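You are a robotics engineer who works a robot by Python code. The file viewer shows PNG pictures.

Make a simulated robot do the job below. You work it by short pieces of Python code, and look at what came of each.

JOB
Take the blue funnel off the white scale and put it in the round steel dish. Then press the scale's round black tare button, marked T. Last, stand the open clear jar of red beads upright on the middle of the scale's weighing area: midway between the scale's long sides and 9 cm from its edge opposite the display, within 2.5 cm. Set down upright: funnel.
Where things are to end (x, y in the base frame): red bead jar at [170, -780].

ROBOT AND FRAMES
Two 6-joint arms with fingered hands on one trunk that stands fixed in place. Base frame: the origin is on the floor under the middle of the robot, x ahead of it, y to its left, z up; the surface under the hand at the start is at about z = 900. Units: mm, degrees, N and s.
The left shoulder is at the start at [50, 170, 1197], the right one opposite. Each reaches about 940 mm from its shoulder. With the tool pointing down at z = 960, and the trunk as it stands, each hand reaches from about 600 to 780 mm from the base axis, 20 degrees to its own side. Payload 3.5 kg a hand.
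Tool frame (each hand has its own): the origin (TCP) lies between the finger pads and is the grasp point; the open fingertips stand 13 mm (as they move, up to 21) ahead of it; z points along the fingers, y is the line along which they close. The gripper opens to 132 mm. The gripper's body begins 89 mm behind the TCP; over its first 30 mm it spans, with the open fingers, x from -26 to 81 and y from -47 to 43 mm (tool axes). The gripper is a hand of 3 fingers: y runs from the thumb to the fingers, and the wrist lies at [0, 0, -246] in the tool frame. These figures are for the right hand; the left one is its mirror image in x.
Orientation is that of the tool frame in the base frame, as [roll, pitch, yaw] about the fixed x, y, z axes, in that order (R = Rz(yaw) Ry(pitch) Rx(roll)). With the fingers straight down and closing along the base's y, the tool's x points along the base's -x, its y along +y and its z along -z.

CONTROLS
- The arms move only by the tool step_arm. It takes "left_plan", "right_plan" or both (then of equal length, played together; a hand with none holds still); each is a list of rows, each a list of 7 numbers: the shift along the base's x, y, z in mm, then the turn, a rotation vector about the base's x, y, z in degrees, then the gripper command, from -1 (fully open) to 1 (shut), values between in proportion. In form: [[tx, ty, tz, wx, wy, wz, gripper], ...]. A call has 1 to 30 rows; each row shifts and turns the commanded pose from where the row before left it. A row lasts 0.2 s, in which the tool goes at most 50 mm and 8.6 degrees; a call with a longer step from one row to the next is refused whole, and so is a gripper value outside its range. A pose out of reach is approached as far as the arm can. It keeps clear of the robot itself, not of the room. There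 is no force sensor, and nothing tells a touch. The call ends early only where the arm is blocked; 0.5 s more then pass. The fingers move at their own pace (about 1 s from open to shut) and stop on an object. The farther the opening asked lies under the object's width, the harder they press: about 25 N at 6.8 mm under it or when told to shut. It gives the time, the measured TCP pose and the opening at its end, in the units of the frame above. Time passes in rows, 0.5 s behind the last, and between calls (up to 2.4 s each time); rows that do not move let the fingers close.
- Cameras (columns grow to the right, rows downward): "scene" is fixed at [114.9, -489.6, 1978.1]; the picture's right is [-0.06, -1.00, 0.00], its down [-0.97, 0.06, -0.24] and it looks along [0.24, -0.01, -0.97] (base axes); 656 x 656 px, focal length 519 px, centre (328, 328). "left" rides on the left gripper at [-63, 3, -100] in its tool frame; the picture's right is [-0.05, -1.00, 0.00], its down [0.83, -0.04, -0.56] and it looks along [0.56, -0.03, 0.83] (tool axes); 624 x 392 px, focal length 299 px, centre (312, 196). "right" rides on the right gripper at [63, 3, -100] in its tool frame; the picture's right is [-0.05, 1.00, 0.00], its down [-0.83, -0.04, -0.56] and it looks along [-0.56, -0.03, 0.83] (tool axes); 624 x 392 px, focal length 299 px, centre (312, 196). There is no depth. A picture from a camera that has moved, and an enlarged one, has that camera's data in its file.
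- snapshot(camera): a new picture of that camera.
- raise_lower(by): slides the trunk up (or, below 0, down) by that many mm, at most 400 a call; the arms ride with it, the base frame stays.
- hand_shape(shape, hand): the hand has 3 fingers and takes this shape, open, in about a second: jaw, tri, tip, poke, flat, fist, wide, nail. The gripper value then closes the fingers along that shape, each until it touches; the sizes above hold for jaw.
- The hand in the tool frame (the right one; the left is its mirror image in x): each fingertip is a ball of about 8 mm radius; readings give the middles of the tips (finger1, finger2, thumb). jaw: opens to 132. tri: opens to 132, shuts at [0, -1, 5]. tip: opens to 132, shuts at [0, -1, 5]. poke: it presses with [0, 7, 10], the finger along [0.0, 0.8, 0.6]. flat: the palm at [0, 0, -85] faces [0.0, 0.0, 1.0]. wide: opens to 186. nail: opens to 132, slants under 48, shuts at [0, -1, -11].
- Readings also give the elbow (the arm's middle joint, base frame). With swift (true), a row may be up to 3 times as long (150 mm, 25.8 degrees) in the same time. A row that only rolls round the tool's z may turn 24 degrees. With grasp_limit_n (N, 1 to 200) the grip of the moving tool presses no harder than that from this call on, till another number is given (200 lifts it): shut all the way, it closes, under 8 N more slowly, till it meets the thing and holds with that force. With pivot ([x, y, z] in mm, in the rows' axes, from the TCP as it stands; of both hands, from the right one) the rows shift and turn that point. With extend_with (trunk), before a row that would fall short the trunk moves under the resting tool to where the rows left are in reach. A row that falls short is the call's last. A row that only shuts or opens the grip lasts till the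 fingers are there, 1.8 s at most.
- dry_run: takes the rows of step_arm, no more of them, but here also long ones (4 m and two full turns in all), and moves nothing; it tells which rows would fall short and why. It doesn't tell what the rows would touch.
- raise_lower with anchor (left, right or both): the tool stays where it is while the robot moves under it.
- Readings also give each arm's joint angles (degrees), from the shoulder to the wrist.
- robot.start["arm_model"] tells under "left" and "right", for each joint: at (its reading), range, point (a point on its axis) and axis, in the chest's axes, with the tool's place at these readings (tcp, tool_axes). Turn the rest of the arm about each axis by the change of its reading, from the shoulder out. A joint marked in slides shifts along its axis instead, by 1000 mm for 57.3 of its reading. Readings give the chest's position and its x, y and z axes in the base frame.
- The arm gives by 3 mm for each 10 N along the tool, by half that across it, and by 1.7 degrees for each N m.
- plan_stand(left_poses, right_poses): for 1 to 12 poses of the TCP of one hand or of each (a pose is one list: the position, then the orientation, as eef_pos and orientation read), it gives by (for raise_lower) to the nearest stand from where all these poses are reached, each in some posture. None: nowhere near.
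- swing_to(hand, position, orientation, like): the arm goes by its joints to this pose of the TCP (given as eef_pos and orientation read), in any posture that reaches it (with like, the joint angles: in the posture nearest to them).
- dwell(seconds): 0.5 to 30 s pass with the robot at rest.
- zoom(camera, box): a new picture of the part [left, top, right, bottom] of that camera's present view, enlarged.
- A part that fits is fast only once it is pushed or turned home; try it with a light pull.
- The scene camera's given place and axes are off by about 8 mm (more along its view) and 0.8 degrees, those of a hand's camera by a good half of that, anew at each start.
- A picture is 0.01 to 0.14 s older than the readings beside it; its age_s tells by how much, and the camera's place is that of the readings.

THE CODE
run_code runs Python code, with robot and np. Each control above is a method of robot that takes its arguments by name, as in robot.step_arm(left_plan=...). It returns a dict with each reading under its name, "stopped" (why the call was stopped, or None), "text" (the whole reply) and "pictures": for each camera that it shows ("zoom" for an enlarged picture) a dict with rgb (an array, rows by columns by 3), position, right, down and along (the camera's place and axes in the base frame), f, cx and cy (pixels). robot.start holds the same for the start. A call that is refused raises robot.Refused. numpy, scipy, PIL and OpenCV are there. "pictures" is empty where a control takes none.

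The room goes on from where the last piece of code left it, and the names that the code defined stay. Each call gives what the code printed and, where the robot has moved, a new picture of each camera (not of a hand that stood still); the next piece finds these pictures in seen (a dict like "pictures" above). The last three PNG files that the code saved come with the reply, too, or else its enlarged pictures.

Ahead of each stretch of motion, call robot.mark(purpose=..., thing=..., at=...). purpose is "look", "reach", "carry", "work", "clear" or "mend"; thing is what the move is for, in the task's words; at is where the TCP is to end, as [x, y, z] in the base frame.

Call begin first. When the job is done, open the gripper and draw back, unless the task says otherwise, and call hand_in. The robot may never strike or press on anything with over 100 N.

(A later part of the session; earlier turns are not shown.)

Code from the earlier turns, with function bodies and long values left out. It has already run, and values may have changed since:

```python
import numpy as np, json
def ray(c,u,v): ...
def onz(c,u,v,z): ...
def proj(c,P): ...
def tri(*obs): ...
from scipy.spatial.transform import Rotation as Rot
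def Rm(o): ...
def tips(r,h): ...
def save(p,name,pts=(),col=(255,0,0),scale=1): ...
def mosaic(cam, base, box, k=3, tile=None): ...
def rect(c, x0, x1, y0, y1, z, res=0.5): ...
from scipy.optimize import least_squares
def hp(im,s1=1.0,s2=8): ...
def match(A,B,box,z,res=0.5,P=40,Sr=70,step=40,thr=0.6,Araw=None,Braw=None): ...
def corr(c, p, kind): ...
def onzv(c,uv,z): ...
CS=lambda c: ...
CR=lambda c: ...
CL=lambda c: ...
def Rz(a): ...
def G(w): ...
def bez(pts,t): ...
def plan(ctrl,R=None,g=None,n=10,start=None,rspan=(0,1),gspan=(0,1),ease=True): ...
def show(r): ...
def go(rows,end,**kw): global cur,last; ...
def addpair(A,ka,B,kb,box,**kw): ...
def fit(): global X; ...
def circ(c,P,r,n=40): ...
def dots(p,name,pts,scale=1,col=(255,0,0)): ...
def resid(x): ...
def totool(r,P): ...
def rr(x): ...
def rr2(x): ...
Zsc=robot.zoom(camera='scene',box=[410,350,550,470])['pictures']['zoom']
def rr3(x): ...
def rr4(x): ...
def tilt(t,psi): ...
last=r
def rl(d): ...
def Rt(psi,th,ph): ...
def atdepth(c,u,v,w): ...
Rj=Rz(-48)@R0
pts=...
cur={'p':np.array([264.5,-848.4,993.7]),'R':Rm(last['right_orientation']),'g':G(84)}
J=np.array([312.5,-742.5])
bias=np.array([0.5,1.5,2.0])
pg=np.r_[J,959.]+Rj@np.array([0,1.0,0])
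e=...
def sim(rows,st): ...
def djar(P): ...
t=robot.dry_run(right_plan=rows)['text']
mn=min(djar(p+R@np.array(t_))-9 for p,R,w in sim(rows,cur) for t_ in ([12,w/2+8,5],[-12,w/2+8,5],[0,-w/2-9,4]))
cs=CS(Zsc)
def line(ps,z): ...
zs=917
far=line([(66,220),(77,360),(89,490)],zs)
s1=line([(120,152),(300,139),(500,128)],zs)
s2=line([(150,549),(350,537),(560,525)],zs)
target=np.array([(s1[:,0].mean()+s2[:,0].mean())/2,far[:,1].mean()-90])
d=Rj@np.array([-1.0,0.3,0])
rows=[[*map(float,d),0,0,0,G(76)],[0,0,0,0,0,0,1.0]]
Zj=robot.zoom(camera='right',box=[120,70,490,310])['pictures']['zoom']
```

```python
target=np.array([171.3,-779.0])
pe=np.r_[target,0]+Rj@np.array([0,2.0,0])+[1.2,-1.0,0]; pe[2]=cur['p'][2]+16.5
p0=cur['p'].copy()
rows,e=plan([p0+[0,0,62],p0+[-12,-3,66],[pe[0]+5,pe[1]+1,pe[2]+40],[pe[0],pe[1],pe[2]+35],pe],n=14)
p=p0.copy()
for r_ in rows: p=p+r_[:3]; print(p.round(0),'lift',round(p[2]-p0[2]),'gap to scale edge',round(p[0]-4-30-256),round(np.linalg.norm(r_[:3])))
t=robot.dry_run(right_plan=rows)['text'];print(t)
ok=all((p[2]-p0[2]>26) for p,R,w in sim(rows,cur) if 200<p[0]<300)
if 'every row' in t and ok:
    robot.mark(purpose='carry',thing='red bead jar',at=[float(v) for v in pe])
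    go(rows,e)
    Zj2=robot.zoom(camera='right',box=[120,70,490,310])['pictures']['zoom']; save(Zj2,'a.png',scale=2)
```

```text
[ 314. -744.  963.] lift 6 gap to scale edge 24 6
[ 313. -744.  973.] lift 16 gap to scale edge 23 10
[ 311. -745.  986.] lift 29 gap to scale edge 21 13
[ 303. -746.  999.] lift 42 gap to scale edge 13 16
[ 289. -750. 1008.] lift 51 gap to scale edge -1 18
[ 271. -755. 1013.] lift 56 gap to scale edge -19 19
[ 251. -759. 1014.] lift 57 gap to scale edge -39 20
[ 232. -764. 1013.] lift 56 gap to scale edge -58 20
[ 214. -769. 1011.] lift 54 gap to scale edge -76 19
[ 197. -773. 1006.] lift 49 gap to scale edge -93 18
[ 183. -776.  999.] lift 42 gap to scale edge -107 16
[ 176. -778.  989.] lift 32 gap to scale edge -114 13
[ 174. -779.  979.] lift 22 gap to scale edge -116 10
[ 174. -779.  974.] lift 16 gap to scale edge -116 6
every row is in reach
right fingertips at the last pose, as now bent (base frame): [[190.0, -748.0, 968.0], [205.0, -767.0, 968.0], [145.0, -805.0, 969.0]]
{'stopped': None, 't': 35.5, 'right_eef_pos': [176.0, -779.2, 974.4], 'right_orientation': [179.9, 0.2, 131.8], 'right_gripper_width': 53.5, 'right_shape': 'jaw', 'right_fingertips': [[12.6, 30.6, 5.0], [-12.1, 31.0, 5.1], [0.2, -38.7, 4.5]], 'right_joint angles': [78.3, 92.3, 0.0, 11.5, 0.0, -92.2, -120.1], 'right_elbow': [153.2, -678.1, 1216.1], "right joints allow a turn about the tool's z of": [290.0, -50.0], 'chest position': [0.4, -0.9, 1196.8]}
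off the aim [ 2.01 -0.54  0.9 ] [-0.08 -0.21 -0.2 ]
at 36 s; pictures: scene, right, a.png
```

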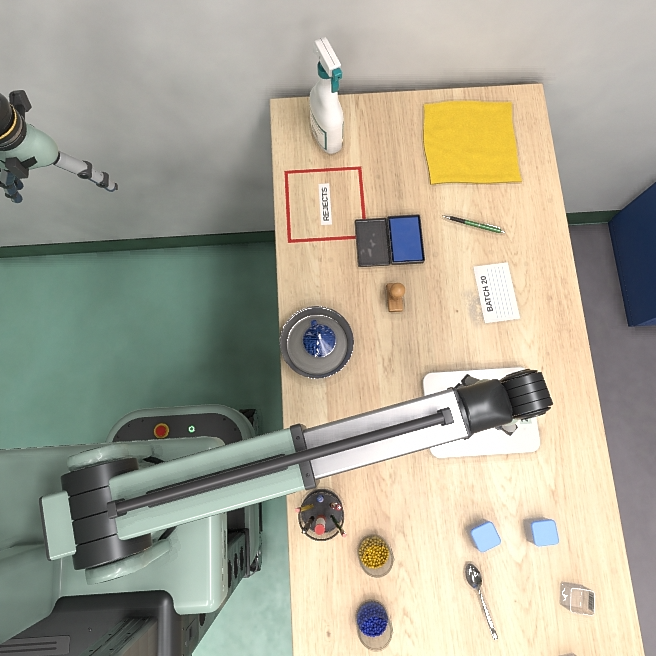

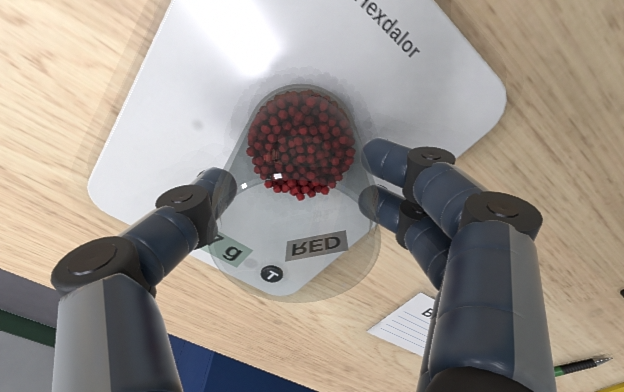

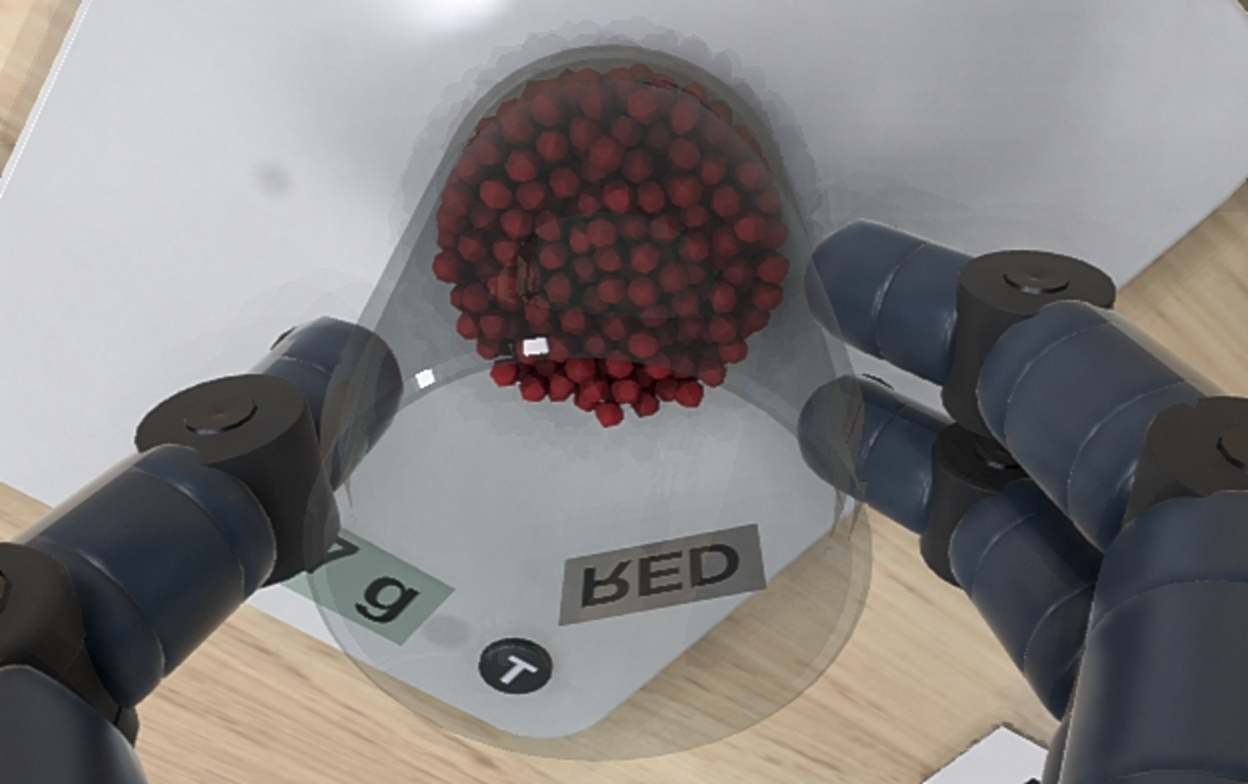

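```python
pf=np.array([290,-700,1125.])
robot.mark(purpose='clear',thing='red bead jar',at=[float(v) for v in pf])
p0=cur['p'].copy()
rowsA=[[0,0,0,0,0,0,G(66)],[0,0,0,0,0,0,G(84)],[0,0,3,0,0,0,G(100)]]
st={'p':p0+[0,0,3],'R':Rj,'g':G(100)}
rows,e=plan([p0+[0,0,110],p0+[0,0,150],pf],n=10,start=st)
J=np.array([174.5,-780.5])
def djar(P):
    dr=np.hypot(*(P[:2]-J))-30; dz=P[2]-1011
    return np.hypot(max(dr,0),max(dz,0)) if (dr>0 or dz>0) else -1
mn=min(djar(p+R@np.array(t_))-9 for p,R,w in sim(rows,st) for t_ in ([12,w/2+8,5],[-12,w/2+8,5],[0,-w/2-9,4]));print('least gap',mn)
t=robot.dry_run(right_plan=rowsA+rows)['text'];print(t)
if 'every row' in t and mn>10:
    go(rowsA+rows,e)
    Zf1=robot.zoom(camera='scene',box=[410,350,550,470])['pictures']['zoom']
    Zf2=robot.zoom(camera='scene',box=[270,295,365,390])['pictures']['zoom']
```

```text
least gap 18.727972238684732
every row is in reach
right fingertips at the last pose, as now bent (base frame): [[305.0, -670.0, 1120.0], [321.0, -688.0, 1120.0], [261.0, -726.0, 1121.0]]
{'stopped': None, 't': 39.6, 'right_eef_pos': [289.5, -700.7, 1124.4], 'right_orientation': [-179.9, 0.1, 131.7], 'right_gripper_width': 98.9, 'right_shape': 'jaw', 'right_fingertips': [[12.3, 58.0, 6.0], [-12.6, 58.4, 6.2], [-0.4, -58.4, 4.3]], 'right_joint angles': [65.6, 106.8, 0.0, 10.6, -0.2, -106.6, -107.4], 'right_elbow': [248.8, -609.2, 1341.8], "right joints allow a turn about the tool's z of": [280.0, -60.0], 'chest position': [0.6, -1.1, 1196.7]}
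off the aim [-0.5 -0.7 -0.6] [-0.14  0.01 -0.3 ]
at 40 s; pictures: scene, right, 206_zoom.png, 207_zoom.png
```

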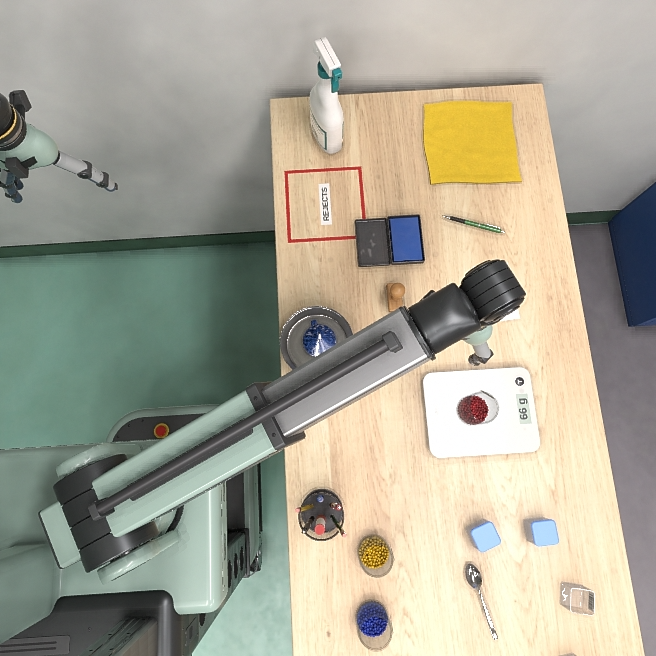

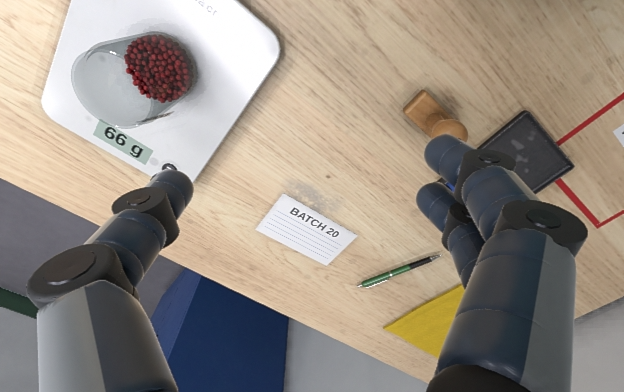

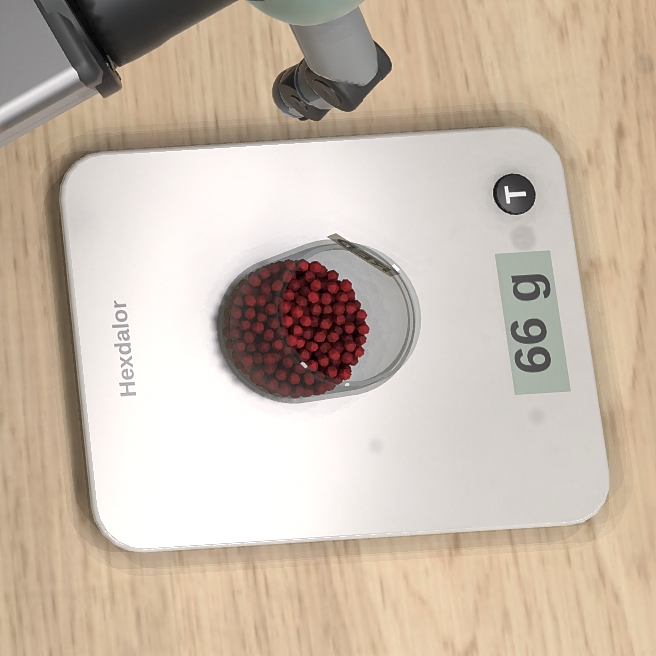

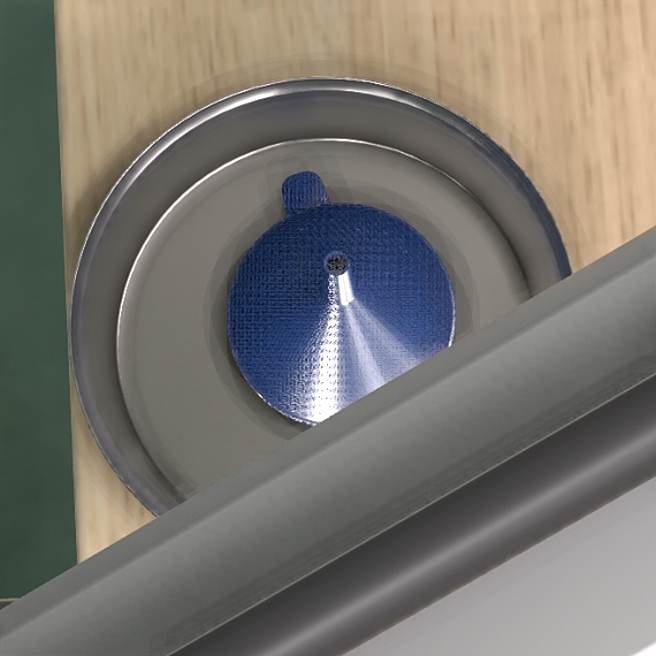

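```python
c=CS(Zf1)
jb=[(223,334),(230,302),(250,275),(232,366),(255,392),(290,403)]
s=least_squares(lambda x:[np.linalg.norm(onz(c,*p,918)[:2]-x[:2])-x[2] for p in jb],[171,-779,29]);print('base',s.x)
rimc=onz(c,350,313,917+92);print('rim centre',rimc)
print('from the long sides',s.x[0]-87.6,255.9-s.x[0],'from the far edge',-688.5-s.x[1],'off the target',np.linalg.norm(s.x[:2]-[170,-780]))
print('funnel',onz(CS(Zf2),342,316,910),'spout',onz(CS(Zf2),337,263,985))
```

```text
base [ 173.05 -780.79   29.55]
rim centre [ 175.05 -779.39 1009.  ]
from the long sides 85.45445175820183 82.84554824179818 from the far edge 92.29296123326492 off the target 3.155703259282029
funnel [ 336.72 -483.39  910.  ] spout [ 336.6  -483.46  985.  ]
at 40 s; pictures: none, as the robot has not moved
```

Request:
hand_in()

```text
Handed in.
```

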